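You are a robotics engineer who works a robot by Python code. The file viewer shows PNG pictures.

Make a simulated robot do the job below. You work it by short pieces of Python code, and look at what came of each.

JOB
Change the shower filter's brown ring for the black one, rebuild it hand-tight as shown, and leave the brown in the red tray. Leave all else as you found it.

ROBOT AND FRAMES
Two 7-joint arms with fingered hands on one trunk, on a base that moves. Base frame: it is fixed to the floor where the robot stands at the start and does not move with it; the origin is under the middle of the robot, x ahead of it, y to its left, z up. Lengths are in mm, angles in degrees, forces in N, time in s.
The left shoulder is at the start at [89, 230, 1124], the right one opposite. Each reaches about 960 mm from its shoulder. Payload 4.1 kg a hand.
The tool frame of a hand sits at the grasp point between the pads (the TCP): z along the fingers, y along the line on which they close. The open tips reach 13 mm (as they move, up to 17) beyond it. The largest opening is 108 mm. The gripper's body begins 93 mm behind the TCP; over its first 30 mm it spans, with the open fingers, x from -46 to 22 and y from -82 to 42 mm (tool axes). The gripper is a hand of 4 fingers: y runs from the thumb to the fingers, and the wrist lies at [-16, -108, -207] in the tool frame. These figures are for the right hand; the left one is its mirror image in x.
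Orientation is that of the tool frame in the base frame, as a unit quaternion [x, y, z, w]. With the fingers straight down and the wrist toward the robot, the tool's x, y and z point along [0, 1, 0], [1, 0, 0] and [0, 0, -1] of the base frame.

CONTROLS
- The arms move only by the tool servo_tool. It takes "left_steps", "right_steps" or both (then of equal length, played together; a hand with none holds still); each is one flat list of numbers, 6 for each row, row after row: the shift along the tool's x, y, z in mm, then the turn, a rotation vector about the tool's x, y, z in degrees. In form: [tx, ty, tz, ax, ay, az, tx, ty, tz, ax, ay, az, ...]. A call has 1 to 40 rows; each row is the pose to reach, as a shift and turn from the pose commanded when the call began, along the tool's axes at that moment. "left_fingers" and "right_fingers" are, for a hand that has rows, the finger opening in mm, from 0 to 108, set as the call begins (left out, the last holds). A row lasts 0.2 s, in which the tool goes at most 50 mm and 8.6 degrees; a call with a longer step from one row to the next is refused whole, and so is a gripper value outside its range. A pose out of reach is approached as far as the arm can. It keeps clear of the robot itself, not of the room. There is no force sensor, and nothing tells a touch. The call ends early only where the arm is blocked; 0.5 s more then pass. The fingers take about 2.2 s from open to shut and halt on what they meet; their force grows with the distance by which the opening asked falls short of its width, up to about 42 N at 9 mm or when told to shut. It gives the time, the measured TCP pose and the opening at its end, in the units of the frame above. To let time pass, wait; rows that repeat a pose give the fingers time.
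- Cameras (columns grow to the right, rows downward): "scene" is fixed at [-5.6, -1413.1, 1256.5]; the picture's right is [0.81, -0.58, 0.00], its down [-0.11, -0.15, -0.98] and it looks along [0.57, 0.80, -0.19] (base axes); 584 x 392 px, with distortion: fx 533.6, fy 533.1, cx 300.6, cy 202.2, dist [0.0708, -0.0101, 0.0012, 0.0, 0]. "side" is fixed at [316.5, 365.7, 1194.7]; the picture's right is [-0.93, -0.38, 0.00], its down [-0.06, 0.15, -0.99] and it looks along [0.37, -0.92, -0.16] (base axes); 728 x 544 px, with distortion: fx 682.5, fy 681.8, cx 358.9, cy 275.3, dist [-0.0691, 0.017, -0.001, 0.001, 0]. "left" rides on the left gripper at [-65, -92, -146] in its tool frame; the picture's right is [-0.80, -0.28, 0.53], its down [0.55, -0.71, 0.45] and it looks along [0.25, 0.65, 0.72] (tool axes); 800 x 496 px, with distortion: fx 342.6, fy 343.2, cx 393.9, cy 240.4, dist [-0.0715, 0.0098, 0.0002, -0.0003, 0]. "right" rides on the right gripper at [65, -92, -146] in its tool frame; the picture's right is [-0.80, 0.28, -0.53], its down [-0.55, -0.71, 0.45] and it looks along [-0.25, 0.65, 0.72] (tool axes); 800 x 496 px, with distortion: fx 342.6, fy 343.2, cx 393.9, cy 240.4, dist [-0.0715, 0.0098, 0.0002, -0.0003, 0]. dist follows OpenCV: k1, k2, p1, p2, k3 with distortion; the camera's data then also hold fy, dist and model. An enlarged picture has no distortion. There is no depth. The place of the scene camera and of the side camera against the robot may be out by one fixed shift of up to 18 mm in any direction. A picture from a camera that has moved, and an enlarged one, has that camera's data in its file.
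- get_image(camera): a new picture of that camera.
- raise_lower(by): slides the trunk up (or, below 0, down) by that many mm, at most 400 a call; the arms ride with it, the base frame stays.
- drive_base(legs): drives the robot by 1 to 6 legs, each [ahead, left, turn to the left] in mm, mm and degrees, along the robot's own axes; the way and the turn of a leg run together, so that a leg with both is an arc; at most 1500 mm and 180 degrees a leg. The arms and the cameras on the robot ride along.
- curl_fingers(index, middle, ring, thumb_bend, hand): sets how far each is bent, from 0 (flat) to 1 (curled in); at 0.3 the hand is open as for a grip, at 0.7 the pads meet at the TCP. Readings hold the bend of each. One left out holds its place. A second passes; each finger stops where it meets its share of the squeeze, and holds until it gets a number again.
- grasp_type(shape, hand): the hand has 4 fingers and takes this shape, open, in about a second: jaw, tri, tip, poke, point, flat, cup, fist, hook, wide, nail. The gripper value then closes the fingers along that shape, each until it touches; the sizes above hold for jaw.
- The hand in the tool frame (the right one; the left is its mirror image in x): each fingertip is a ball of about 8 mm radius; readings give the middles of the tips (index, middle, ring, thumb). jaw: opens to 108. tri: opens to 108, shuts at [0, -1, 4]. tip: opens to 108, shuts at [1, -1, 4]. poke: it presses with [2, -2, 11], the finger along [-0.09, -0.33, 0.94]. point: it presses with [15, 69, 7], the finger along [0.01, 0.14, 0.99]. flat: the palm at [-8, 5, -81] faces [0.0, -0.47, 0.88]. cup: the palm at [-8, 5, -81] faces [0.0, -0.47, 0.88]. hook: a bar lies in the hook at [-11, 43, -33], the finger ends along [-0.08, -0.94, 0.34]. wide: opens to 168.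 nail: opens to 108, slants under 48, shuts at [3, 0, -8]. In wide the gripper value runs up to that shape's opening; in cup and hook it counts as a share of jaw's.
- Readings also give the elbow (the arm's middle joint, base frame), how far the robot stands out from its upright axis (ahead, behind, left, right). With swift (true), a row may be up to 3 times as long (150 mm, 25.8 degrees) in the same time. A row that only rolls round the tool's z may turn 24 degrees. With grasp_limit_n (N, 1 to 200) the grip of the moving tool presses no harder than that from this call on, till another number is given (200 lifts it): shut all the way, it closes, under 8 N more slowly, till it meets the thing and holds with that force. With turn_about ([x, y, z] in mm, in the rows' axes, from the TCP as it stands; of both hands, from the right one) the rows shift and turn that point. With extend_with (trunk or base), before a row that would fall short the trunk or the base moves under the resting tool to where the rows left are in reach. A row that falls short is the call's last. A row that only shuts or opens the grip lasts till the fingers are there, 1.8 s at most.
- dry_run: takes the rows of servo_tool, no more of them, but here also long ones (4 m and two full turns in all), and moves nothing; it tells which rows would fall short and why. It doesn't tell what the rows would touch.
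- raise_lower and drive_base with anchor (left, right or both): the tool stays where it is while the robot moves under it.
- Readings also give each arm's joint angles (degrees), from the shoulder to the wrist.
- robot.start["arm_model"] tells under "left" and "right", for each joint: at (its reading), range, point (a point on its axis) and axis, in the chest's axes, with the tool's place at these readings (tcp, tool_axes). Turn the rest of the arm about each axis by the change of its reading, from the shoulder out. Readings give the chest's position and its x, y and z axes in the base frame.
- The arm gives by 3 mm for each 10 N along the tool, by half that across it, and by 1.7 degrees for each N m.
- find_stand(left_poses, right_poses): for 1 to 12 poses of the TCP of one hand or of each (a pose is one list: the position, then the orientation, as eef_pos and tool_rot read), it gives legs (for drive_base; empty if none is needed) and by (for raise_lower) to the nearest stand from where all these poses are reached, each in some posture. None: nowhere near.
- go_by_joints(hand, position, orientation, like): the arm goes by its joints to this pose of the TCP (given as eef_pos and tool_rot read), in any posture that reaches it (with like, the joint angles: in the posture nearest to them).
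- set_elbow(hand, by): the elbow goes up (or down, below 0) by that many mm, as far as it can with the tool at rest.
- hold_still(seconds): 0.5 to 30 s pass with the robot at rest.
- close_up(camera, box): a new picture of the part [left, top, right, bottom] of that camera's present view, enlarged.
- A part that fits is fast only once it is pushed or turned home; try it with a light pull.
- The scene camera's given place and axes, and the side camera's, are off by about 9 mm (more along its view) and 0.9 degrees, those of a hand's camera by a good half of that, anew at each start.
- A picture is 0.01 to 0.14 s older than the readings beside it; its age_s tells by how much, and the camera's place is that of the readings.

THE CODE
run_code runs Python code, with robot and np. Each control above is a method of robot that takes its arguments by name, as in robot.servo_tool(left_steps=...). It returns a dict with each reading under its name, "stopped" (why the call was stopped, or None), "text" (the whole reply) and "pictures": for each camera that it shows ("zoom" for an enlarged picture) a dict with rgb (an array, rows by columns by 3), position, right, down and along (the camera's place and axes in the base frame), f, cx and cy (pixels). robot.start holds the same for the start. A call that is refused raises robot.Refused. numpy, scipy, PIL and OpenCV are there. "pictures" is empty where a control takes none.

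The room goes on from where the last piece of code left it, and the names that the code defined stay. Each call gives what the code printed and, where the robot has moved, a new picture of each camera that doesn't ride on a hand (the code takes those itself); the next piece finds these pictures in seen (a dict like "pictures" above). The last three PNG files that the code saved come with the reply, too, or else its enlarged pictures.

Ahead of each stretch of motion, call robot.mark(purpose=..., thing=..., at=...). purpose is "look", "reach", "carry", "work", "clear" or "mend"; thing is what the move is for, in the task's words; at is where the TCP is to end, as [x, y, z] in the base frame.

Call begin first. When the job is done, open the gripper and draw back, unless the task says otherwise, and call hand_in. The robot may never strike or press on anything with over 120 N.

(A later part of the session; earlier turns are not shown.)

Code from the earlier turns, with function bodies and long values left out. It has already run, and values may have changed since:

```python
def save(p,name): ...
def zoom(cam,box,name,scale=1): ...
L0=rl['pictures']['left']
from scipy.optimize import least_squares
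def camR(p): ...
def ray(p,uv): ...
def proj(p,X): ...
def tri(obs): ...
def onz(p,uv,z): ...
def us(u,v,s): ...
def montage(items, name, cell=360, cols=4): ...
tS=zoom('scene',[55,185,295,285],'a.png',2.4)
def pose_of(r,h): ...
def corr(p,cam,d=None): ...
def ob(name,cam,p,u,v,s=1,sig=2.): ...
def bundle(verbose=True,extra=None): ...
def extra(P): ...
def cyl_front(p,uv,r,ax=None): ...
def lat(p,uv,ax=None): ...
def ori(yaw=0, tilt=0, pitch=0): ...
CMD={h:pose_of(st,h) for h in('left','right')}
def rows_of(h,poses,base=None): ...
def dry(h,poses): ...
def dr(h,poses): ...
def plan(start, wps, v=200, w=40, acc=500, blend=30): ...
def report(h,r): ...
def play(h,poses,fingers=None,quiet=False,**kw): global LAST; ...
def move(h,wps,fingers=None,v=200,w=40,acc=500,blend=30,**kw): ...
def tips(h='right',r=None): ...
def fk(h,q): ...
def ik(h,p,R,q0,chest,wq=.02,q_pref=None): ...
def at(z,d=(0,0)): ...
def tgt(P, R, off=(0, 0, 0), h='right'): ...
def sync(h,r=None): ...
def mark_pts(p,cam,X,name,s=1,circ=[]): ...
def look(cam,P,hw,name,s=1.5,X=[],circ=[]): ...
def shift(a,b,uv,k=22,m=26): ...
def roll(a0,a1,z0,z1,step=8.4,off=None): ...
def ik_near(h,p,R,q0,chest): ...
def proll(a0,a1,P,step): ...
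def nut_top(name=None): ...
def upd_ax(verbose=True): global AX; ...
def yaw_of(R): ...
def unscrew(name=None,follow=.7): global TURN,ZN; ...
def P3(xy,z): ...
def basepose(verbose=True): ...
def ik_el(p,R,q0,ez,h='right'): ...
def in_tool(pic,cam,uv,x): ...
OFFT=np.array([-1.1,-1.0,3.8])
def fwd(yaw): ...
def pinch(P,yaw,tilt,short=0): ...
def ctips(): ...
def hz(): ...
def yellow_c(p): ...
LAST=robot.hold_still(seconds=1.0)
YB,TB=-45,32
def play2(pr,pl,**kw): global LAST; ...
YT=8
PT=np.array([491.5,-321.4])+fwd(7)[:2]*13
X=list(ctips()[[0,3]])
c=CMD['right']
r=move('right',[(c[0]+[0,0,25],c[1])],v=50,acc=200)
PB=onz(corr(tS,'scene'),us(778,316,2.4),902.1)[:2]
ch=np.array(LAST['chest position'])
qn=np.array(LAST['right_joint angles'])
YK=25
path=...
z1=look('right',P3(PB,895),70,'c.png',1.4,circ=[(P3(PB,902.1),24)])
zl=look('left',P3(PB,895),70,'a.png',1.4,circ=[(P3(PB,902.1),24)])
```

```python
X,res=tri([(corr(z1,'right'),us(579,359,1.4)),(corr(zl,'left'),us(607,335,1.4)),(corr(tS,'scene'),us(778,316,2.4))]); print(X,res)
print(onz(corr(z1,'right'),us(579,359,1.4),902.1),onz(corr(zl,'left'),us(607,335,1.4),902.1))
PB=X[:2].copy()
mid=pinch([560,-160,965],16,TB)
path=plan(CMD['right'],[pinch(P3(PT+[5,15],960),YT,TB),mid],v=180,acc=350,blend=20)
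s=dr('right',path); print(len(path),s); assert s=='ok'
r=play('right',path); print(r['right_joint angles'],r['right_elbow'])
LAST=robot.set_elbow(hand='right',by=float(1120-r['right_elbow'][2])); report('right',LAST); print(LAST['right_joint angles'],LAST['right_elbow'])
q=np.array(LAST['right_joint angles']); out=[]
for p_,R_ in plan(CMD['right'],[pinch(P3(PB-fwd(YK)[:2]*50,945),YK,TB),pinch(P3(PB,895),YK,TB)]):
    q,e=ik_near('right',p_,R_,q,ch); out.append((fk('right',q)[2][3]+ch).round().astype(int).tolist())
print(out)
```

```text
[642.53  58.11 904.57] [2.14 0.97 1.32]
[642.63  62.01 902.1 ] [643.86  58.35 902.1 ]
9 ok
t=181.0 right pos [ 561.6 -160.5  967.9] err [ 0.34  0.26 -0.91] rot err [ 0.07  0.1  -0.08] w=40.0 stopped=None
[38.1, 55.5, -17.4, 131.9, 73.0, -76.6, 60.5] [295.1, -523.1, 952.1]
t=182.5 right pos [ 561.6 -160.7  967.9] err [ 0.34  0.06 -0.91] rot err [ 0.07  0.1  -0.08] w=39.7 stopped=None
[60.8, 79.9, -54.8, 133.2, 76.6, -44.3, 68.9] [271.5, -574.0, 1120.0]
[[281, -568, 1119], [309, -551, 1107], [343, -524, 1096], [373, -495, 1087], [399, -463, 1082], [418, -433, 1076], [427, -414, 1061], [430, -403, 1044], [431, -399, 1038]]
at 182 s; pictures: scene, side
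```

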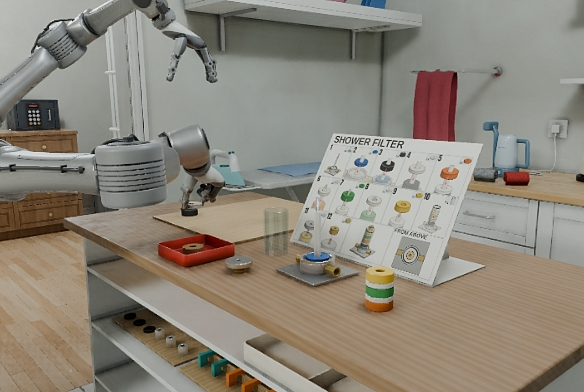

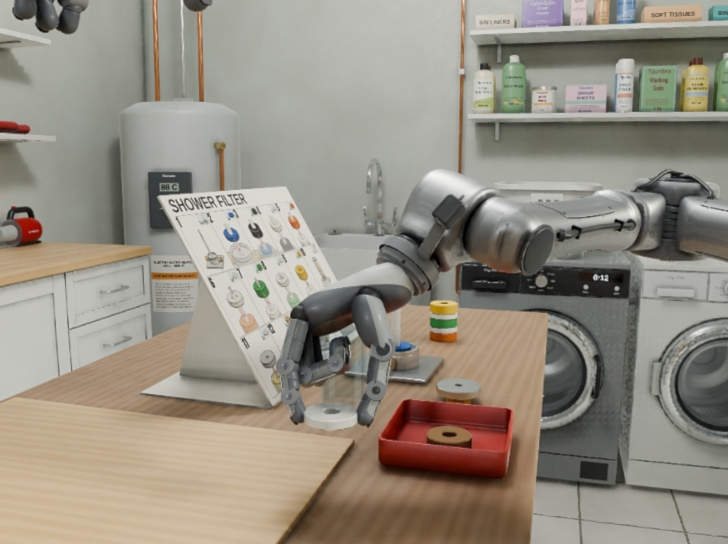

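```python
robot.mark(purpose='carry',thing='white spacer',at=[642,58,912])
path=plan(CMD['right'],[pinch(P3(PB-fwd(YK)[:2]*45,935),YK,TB)],v=180,acc=350)
s=dr('right',path); print(len(path),s); assert s=='ok'
r=play('right',path); print(r['right_joint angles'],r['right_elbow'])
C=CMD['right'][0]
z1=look('right',(C+P3(PB,902))/2,60,'a.png',1.5,circ=[(P3(PB,903),24)]); zl=look('left',(C+P3(PB,902))/2,70,'b.png',1.4,circ=[(P3(PB,903),24)]); z3=look('scene',P3(PB,915),70,'c.png',1.8,circ=[(P3(PB,903),24)])
```

```text
9 ok
t=184.8 right pos [662.5  18.4 939.2] err [-0.41  1.63  0.39] rot err [-0.08  0.54  0.05] w=39.7 stopped=None
[71.8, 47.2, -62.3, 107.1, 73.1, -49.4, 62.3] [422.0, -421.1, 1064.9]
at 185 s; pictures: scene, side, a.png, b.png, c.png
```

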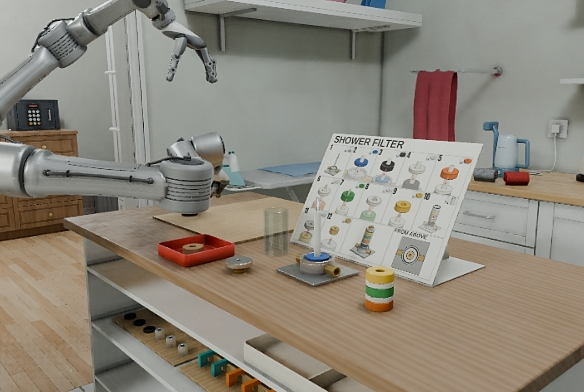

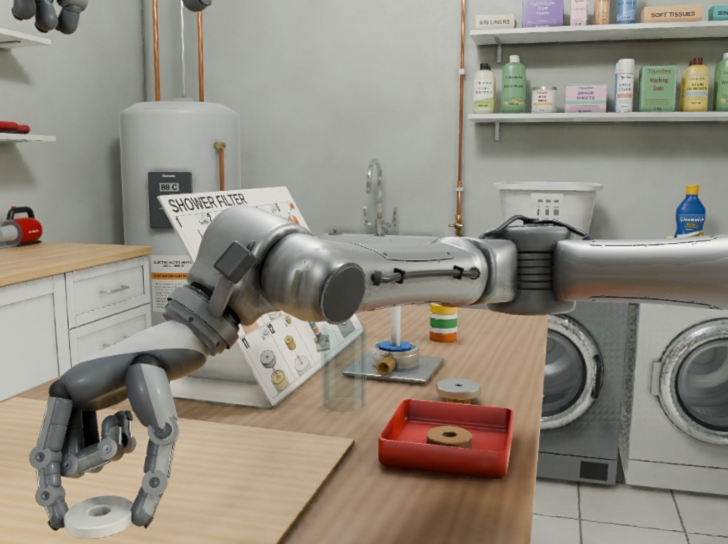

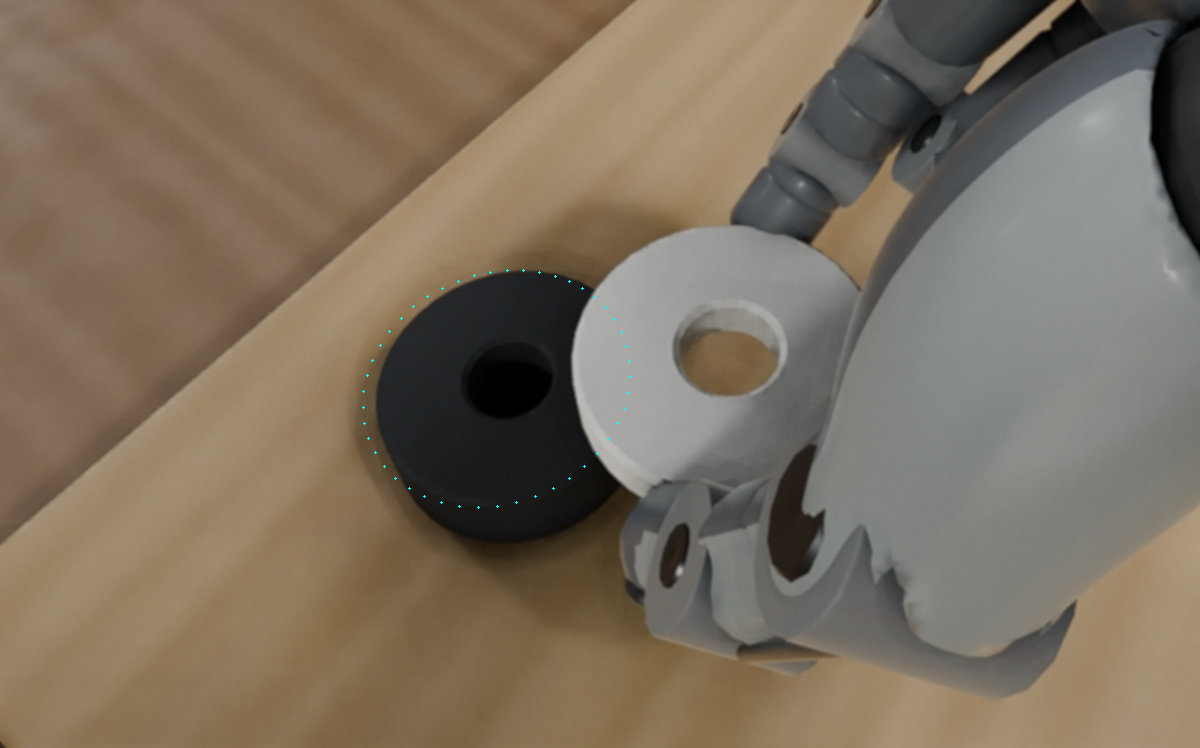

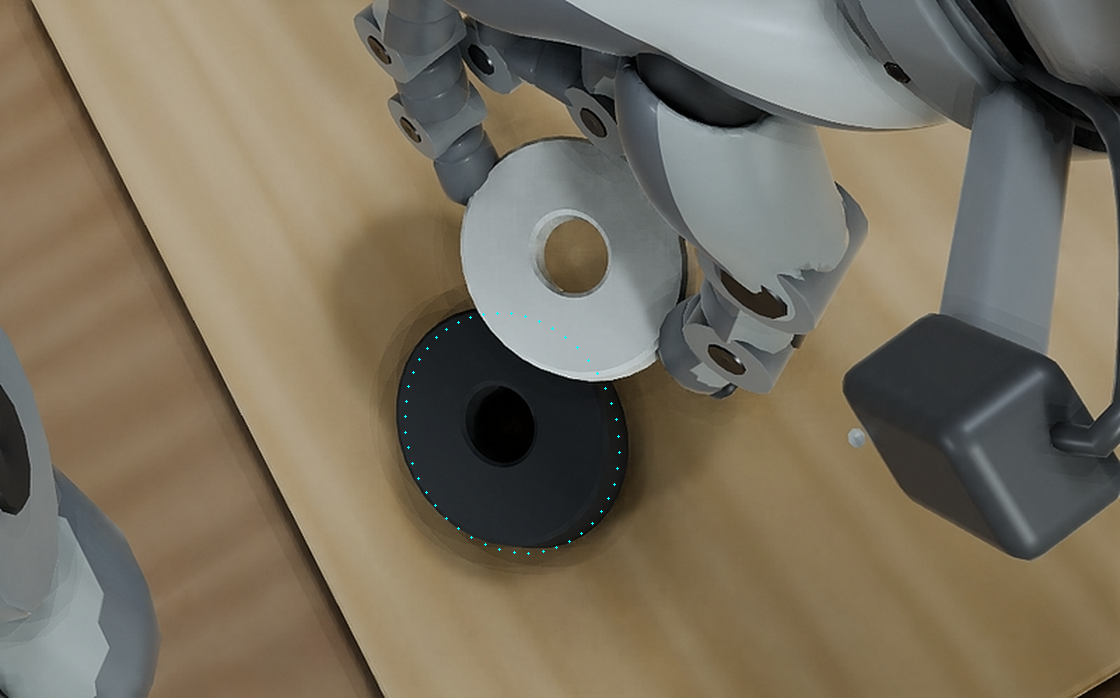

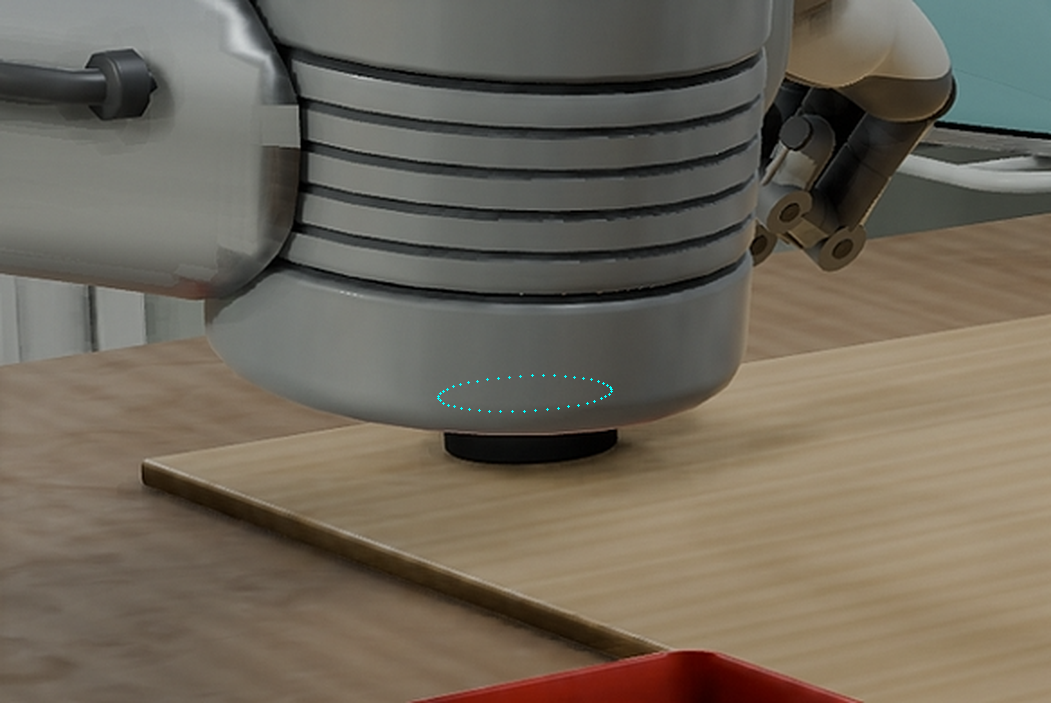

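```python
qr,ql=corr(z1,'right'),corr(zl,'left')
z2=look('side',C,50,'a.png',1.5)
print('black',*tri([(qr,us(510,380,1.5)),(ql,us(501,424,1.4))])); print('white',*tri([(qr,us(730,348,1.5)),(ql,us(571,252,1.4))]))
for zb in (902,904): print(zb,onz(qr,us(510,380,1.5),zb),onz(ql,us(501,424,1.4),zb))
for zw in (937,939): print(zw,onz(qr,us(730,348,1.5),zw),onz(ql,us(571,252,1.4),zw))
print(CMD['right'][0]+CMD['right'][1].apply(OFFT))
# size-based range
def fit_circle(q,pts,rad,X0):
    def f(x):
        return [np.linalg.norm(onz(q,uv,x[2])[:2]-x[:2])-rad for uv in pts]
    s=least_squares(f,X0); return s.x,np.abs(s.fun).max()
print(fit_circle(qr,[us(*t,1.5) for t in [(377,405),(400,333),(450,289),(525,270),(580,281)]],24,[642,58,902]))
print(fit_circle(qr,[us(*t,1.5) for t in [(572,360),(600,284),(660,238),(725,225),(800,240),(850,277)]],24,[660,18,936]))
```

```text
black [646.21  61.57 893.6 ] [0.25 0.25]
white [663.4   20.98 930.6 ] [0.75 0.75]
902 [644.22  57.06 902.  ] [644.48  59.49 902.  ]
904 [643.68  56.01 904.  ] [644.12  58.98 904.  ]
937 [661.14  17.91 937.  ] [661.45  20.28 937.  ]
939 [660.27  17.12 939.  ] [661.    19.89 939.  ]
[661.55  17.33 935.  ]
(array([645.04,  58.57, 900.06]), np.float64(0.08872792658244677))
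(array([661.42,  18.6 , 935.37]), np.float64(0.08325595172165734))
at 185 s; pictures: a.png
```

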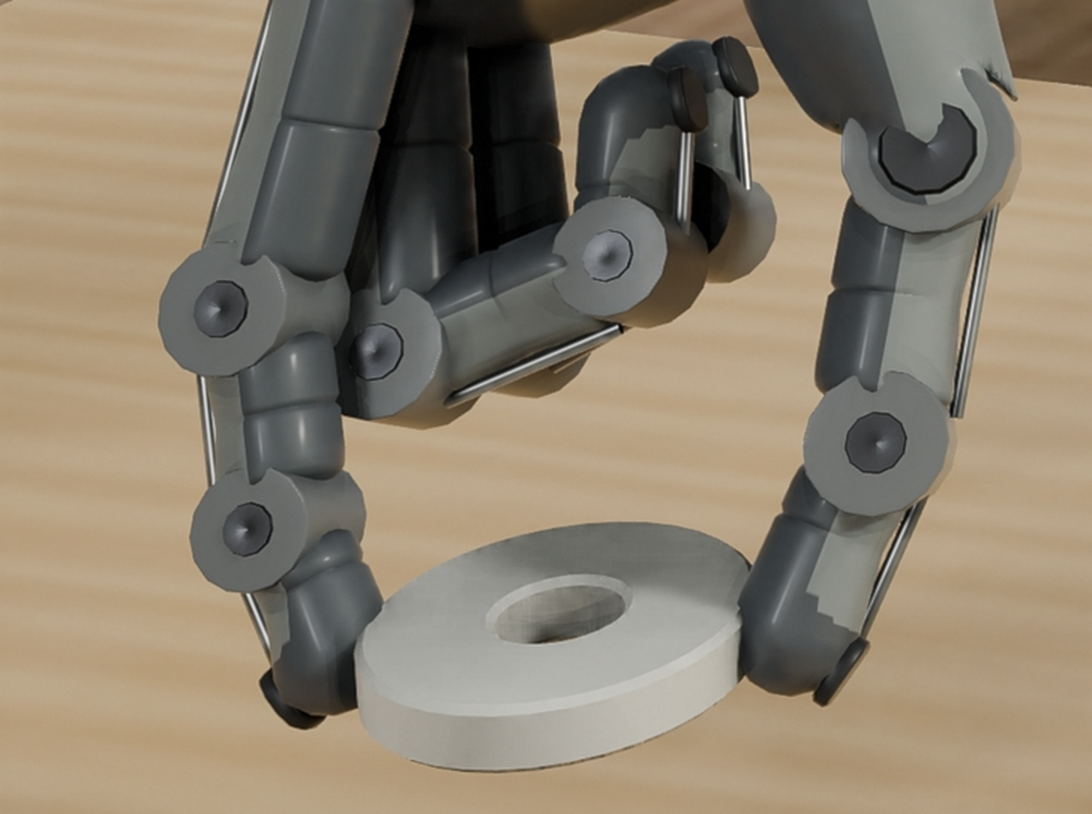

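```python
c=CMD['right']; d=np.array([-17,39.2,0])
r=move('right',[(c[0]+d+[0,0,-14],c[1],100),(c[0]+d+[0,0,-25.5],c[1],30)],acc=300,blend=7); print(r['right_elbow'])
PB=np.array([644.3,57.5])
z1=look('right',P3(PB,908),45,'a.png',1.5,circ=[(P3(PB,902.1),24)]); zl=look('left',P3(PB,908),50,'b.png',1.4); z2=look('side',P3(PB,915),50,'c.png',1.5)
```

```text
t=186.5 right pos [644.8  56.7 914.7] err [-1.11  0.73  1.39] rot err [-0.11  0.29 -0.01] w=39.7 stopped=None
[433.4, -403.7, 1048.2]
at 186 s; pictures: scene, side, a.png, b.png, c.png
```

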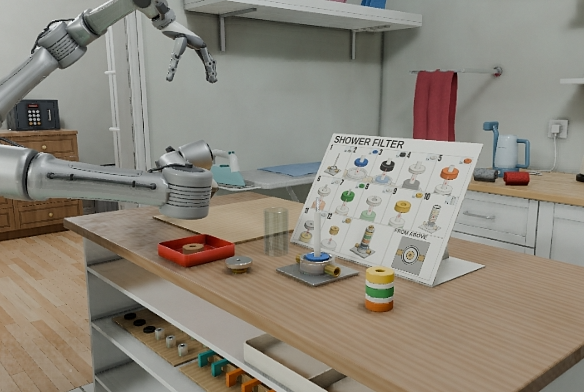

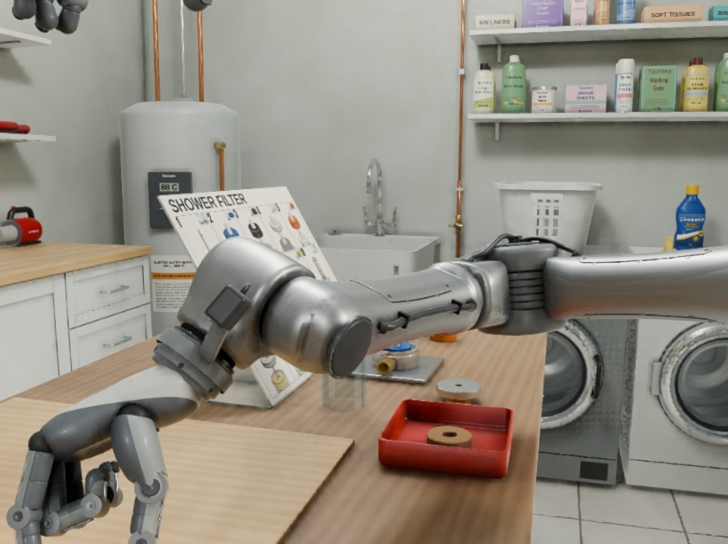

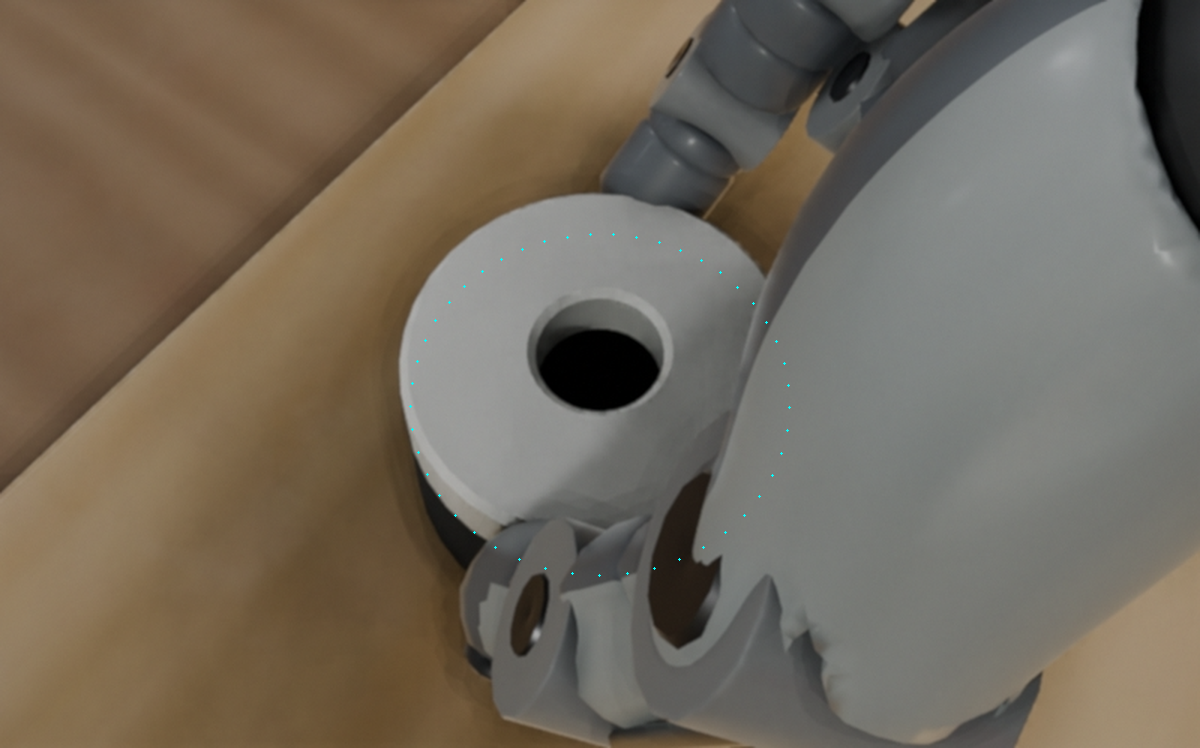

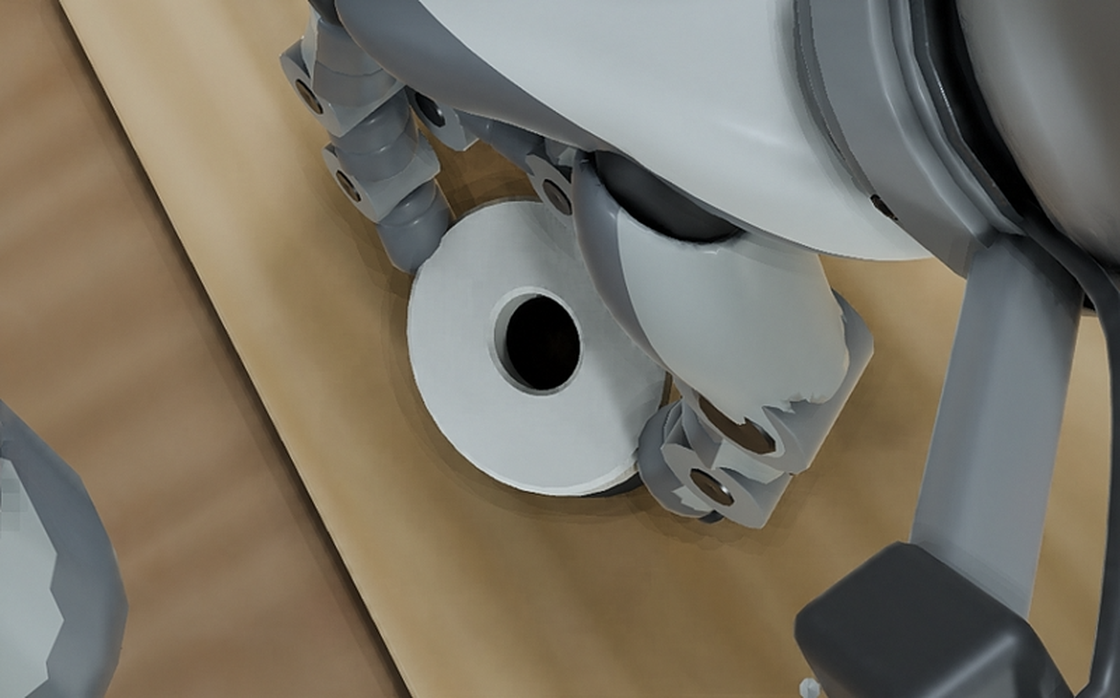

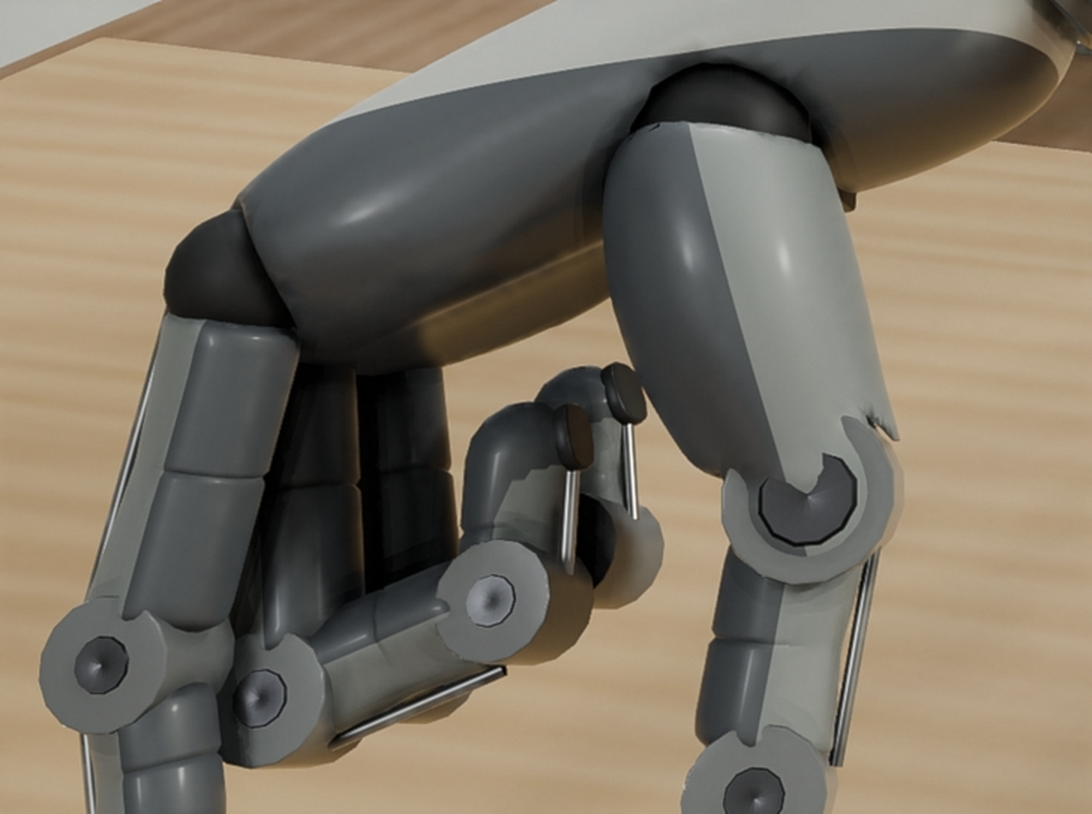

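```python
print(onz(corr(zl,'left'),us(535,340,1.4),912.3),onz(corr(z1,'right'),us(600,349,1.5),912.3))
c=CMD['right']
play('right',[(c[0]+[0,0,-1.8],c[1])],quiet=True)
robot.mark(purpose='clear',thing='white spacer',at=[645,56,911])
play('right',[CMD['right']],fingers=64,quiet=True)
robot.mark(purpose='reach',thing='black ring',at=[645,56,899])
r=move('right',[pinch(P3(PB,895.3),YK,TB,0)],v=40); print(r['right_fingertips'],r['right_elbow'])
X=list(ctips()[[0,3]]); print(np.array(X))
z1=look('right',P3(PB,905),45,'a.png',1.5,X,circ=[(P3(PB,911),24)]); zl=look('left',P3(PB,905),50,'b.png',1.4,X,circ=[(P3(PB,911),24)])
```

```text
[644.12  58.6  912.3 ] [644.15  57.58 912.3 ]
t=189.6 right pos [645.3  58.2 903.7] err [-0.36  1.26  4.59] rot err [-0.08  0.54  0.05] w=68.9 stopped=None
[[0.3, 39.1, 4.7], [-9.8, -4.1, -50.6], [-26.5, -7.4, -60.6], [-3.7, -39.6, 2.8]] [433.1, -398.4, 1042.9]
[[679.94  75.96 895.28]
 [610.47  38.71 894.77]]
at 190 s; pictures: scene, side, a.png, b.png
```

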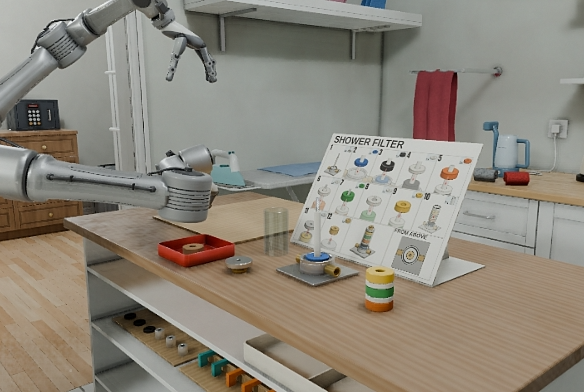

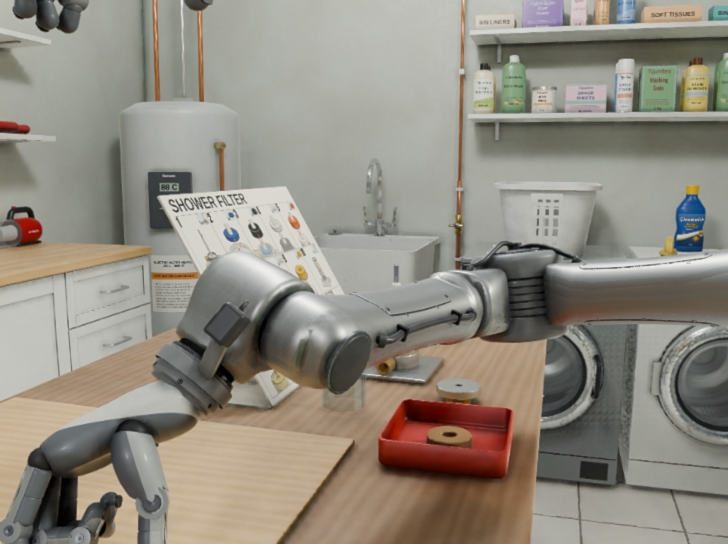

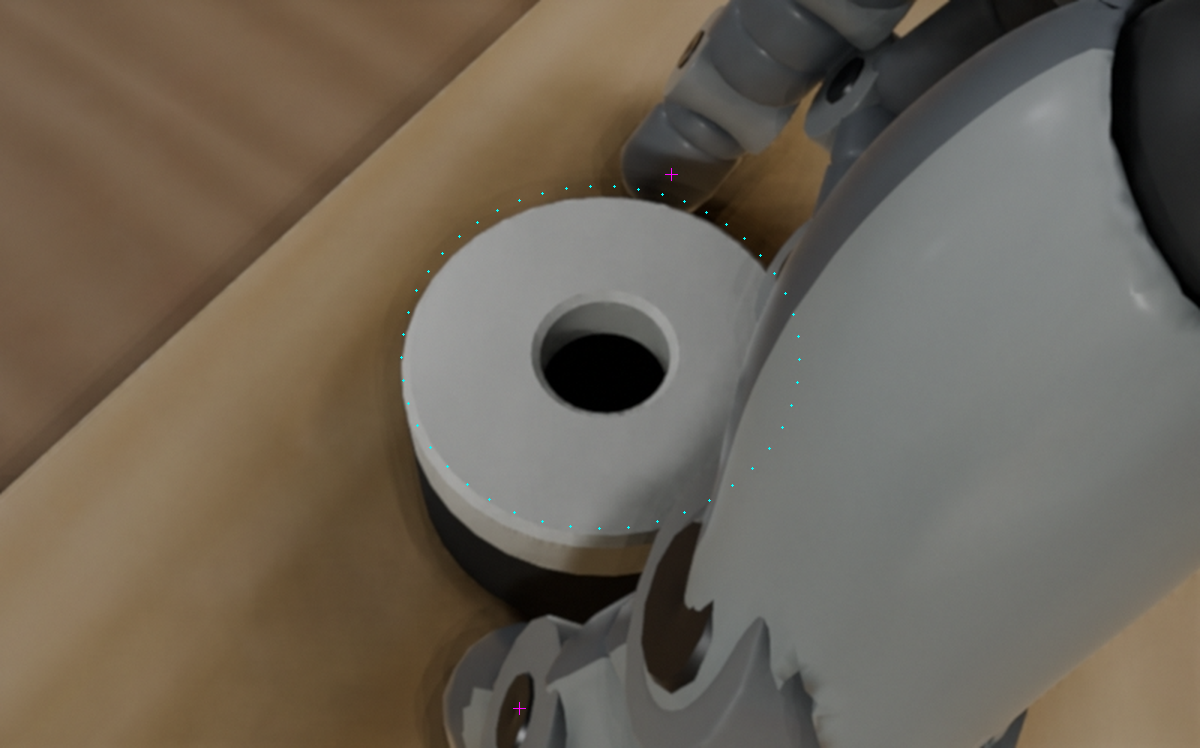

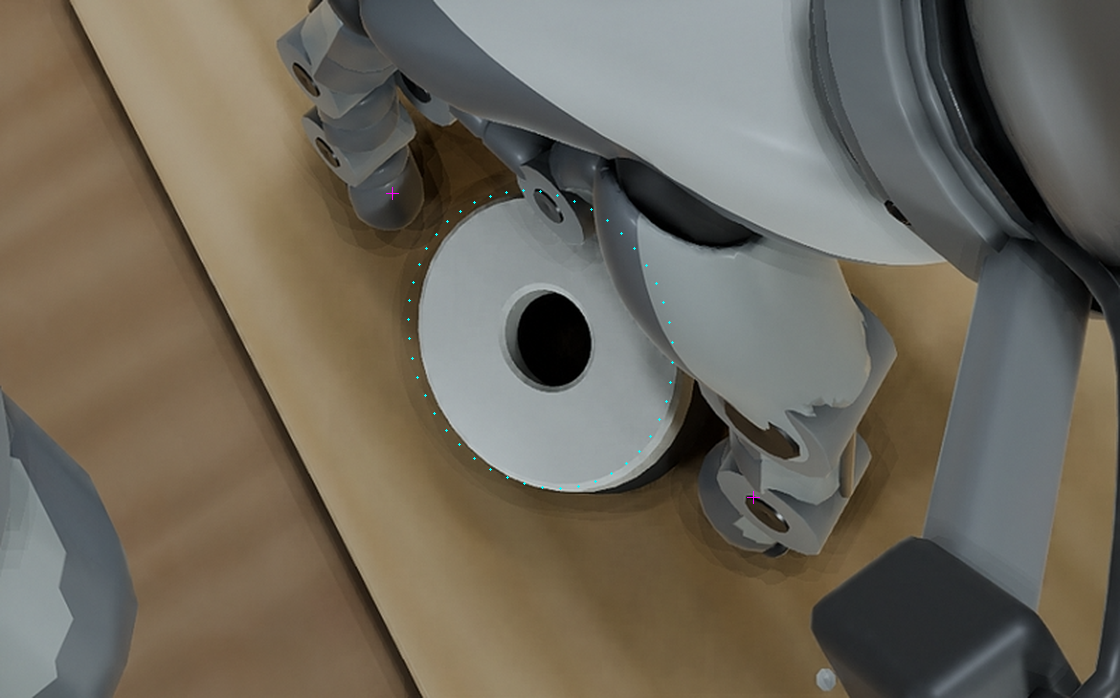

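```python
qr=corr(z1,'right')
Xc,e=fit_circle(qr,[us(*t,1.5) for t in [(402,370),(425,286),(500,219),(605,197),(690,213),(755,259)]],24,[644,58,910]); print(Xc,e)
r=robot.get_image(camera='right'); print(r.keys())
print(LAST['text'])
def cam_tcp(pic):
    Rc=camR(pic); Rt=np.array([[-0.80,0.28,-0.53],[-0.55,-0.71,0.45],[-0.25,0.65,0.72]]); U,_,Vt=np.linalg.svd(Rc.T@Rt); Rm=U@Vt
    return np.array(pic['position'])-Rm@np.array([65,-92,-146.])
print(cam_tcp(z1),cam_tcp(r['pictures']['right']),CMD['right'][0])
z3=look('scene',P3(PB,900),60,'c.png',1.8); z2=look('side',P3(PB,930),60,'b.png',1.3)
```

```text
[643.5   56.7  910.34] 0.2025636929994512
dict_keys(['stopped', 'text', 'taken', 'pictures'])
t: 189.6
left_eef_pos: [637.2, -10.6, 1287.3]
left_tool_rot: [0.707, 0.707, 0.001, -0.001]
left_grip_width: 107.5
left_shape: jaw
left_bend: [0.3, 0.3, 0.3, 0.3]
left_fingertips: [[-9.4, 61.2, 4.0], [10.2, 61.0, 3.6], [27.8, 63.0, 0.0], [6.9, -60.2, 1.6]]
left_joint angles: [127.7, 40.0, -79.7, 60.6, -84.8, 90.1, -131.3]
left_elbow: [371.7, 276.6, 1377.2]
right_eef_pos: [645.3, 58.2, 903.7]
right_tool_rot: [0.517, 0.81, 0.145, -0.236]
right_grip_width: 68.9
right_shape: tip
right_bend: [0.46, 0.93, 0.95, 0.44]
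right_fingertips: [[0.3, 39.1, 4.7], [-9.8, -4.1, -50.6], [-26.5, -7.4, -60.6], [-3.7, -39.6, 2.8]]
right_joint angles: [70.4, 42.6, -65.7, 107.8, 64.6, -48.2, 69.1]
right_elbow: [433.1, -398.4, 1042.9]
right joints allow a turn about the tool's z of: [160.0, -130.0]
trunk travel left (down, up): [-600.0, 340.0]
robot x, y, heading: [3.4, -1.5, 0.0]
stands out: [719.0, 289.0, 349.0, 466.0]
chest position: [4.0, 1.4, 1091.9]
chest axes: [[1.0, 0.0, -0.0037], [0.0, 1.0, 0.0005], [0.0037, -0.0005, 1.0]]
[645.86  56.52 902.64] [645.86  56.52 902.64] [645.66  56.94 899.11]
at 190 s; pictures: c.png, b.png
```

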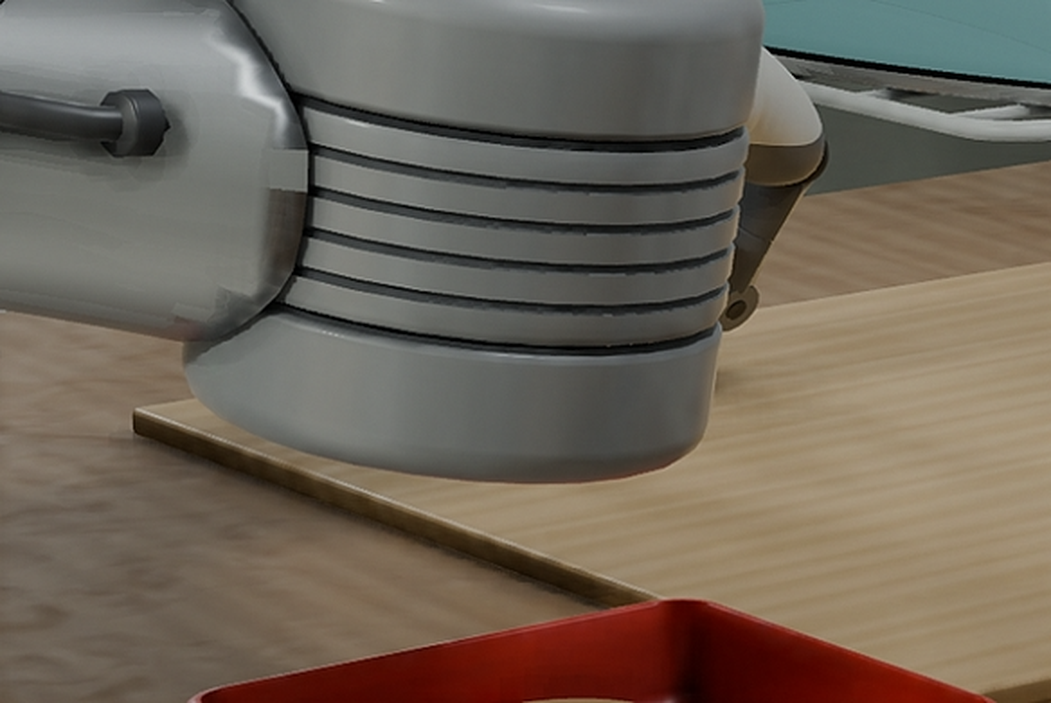

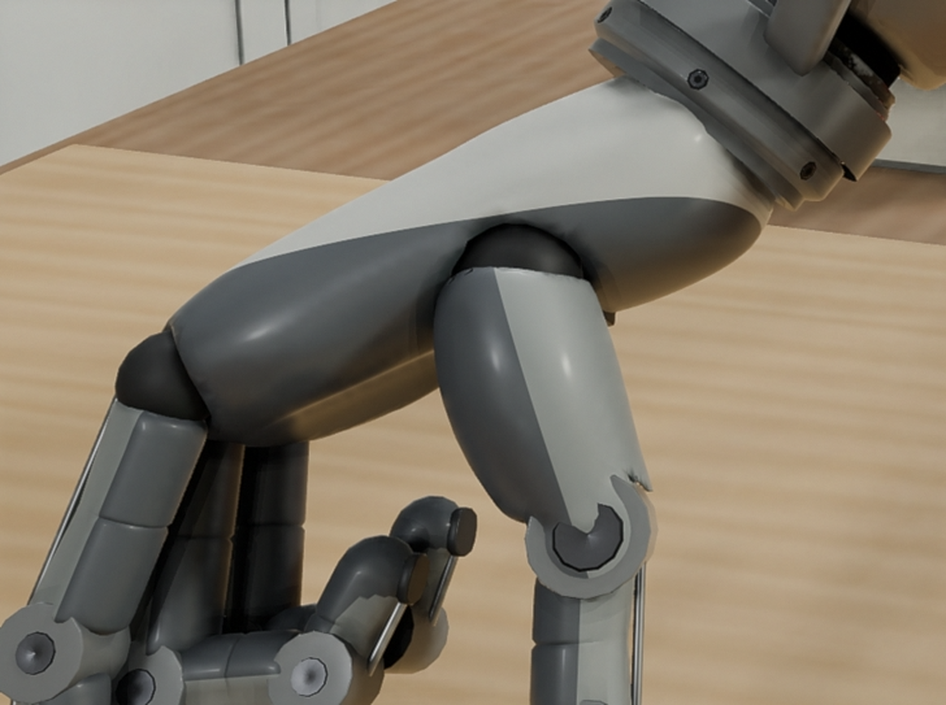

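```python
G=pinch(P3(PB+[-.6,-.5],894.6),YK,TB,0)
r=play('right',[G]*5,fingers=20,grasp_limit_n=14); print(r['right_fingertips'])
robot.mark(purpose='carry',thing='black ring (white spacer on it)',at=[643,-578,932])
r=move('right',[(G[0]+[0,0,30],G[1],70),pinch([620,-40,975],20,TB)],v=150,acc=250,blend=20); print(r['right_fingertips'],r['right_elbow'])
C=CMD['right'][0]+CMD['right'][1].apply(OFFT)
z1=look('right',C,45,'a.png',1.5); z2=look('side',C,50,'b.png',1.5)
```

```text
t=191.1 right pos [644.7  55.7 903. ] err [-0.36 -0.74  4.59] rot err [-0.14  0.45  0.04] w=41.0 stopped=None
[[0.9, 18.5, 4.5], [-10.0, -3.9, -54.9], [-27.7, -7.6, -62.7], [-4.3, -37.8, 3.3]]
t=193.4 right pos [621.2 -41.7 979.2] err [-0.11 -1.03  0.39] rot err [-0.06 -0.09  0.06] w=38.3 stopped=None
[[0.1, 20.9, 4.6], [-8.8, -3.3, -64.5], [-27.8, -3.4, -71.1], [-4.7, -36.5, 3.0]] [380.3, -486.6, 1096.4]
at 193 s; pictures: scene, side, a.png, b.png
```

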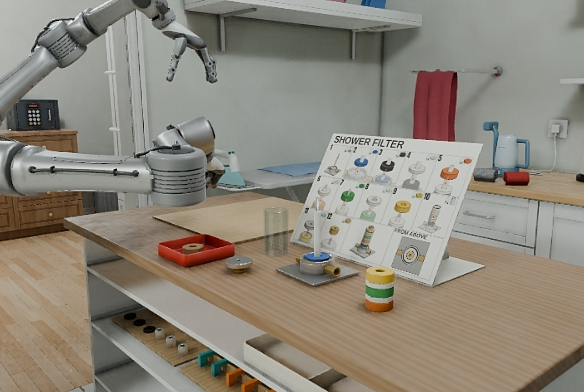

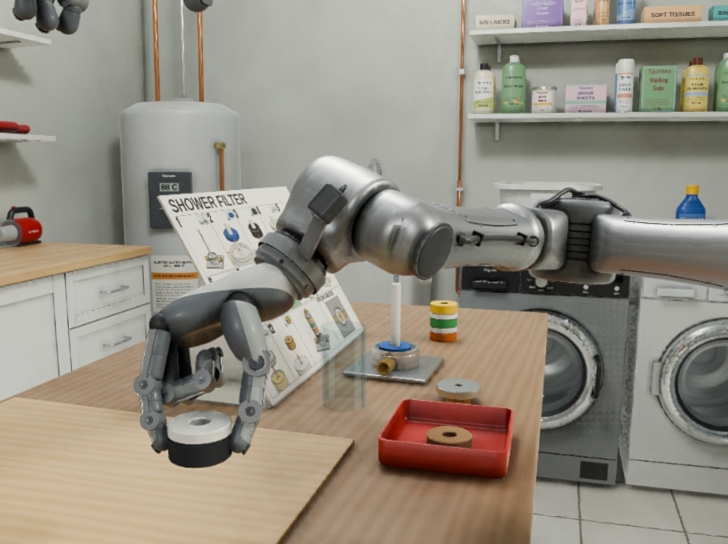

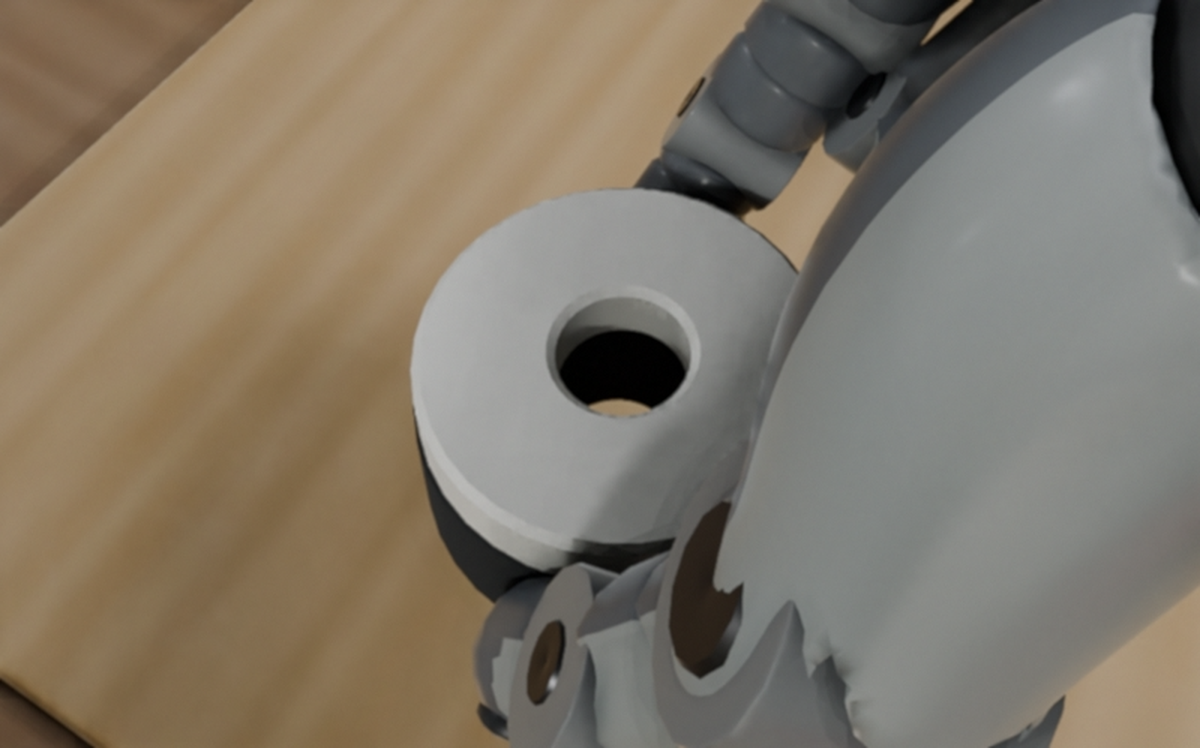

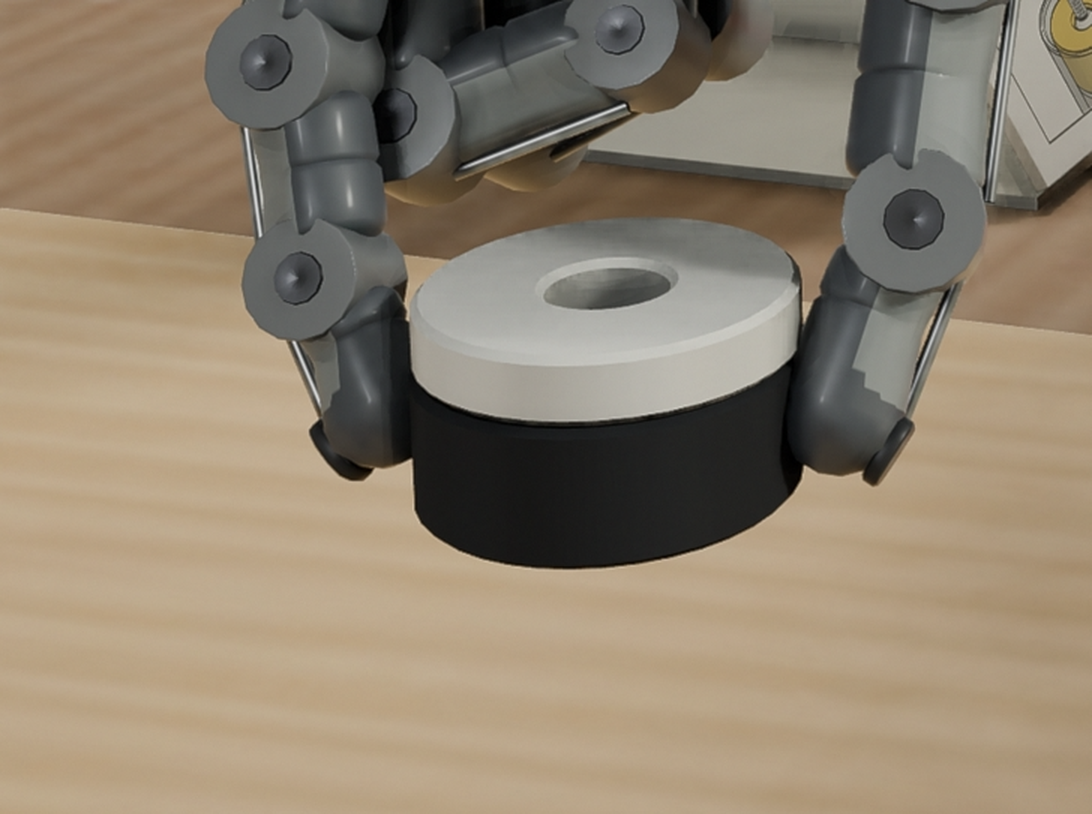

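```python
upd_ax()
OFFK=np.array([-2.3,-6.5,3.8])
def pk(P,yaw,tilt=TB,off=None): return tgt(np.array(P,float),ori(yaw,tilt),OFFK if off is None else off)
path=plan(CMD['right'],[pk([612,-240,1078],-2),pk(at(1078,(-3,25)),YB+3),pk(at(1060),YB)+(60,)],v=200,acc=300,blend=[60,14])
s=dr('right',path); print(len(path),s); assert s=='ok'
r=play('right',path); print(r['right_joint angles'],r['right_elbow'],r['right_fingertips']); upd_ax()
z2=look('side',at(1050),45,'a.png',1.5); z3=look('scene',at(1050),45,'b.png',1.8); z1=look('right',at(1065),45,'c.png',1.4,[at(1038.5)])
```

```text
base shift/turn [-0.95 -1.35  1.28] n 6 res 0.26 0.26
19 ok
t=197.7 right pos [ 647.5 -582.2 1064.1] err [-0.51 -1.11 -0.34] rot err [0.27 0.07 0.09] w=37.7 stopped=None
[54.0, 103.8, -50.7, 104.3, 78.3, -47.8, 84.2] [137.0, -604.2, 1205.6] [[0.1, 20.9, 4.6], [-8.8, -3.3, -64.5], [-27.8, -3.4, -71.1], [-4.7, -36.5, 3.0]]
base shift/turn [-1.03 -1.24  1.23] n 6 res 0.54 0.54
at 198 s; pictures: scene, side, a.png, b.png, c.png
```

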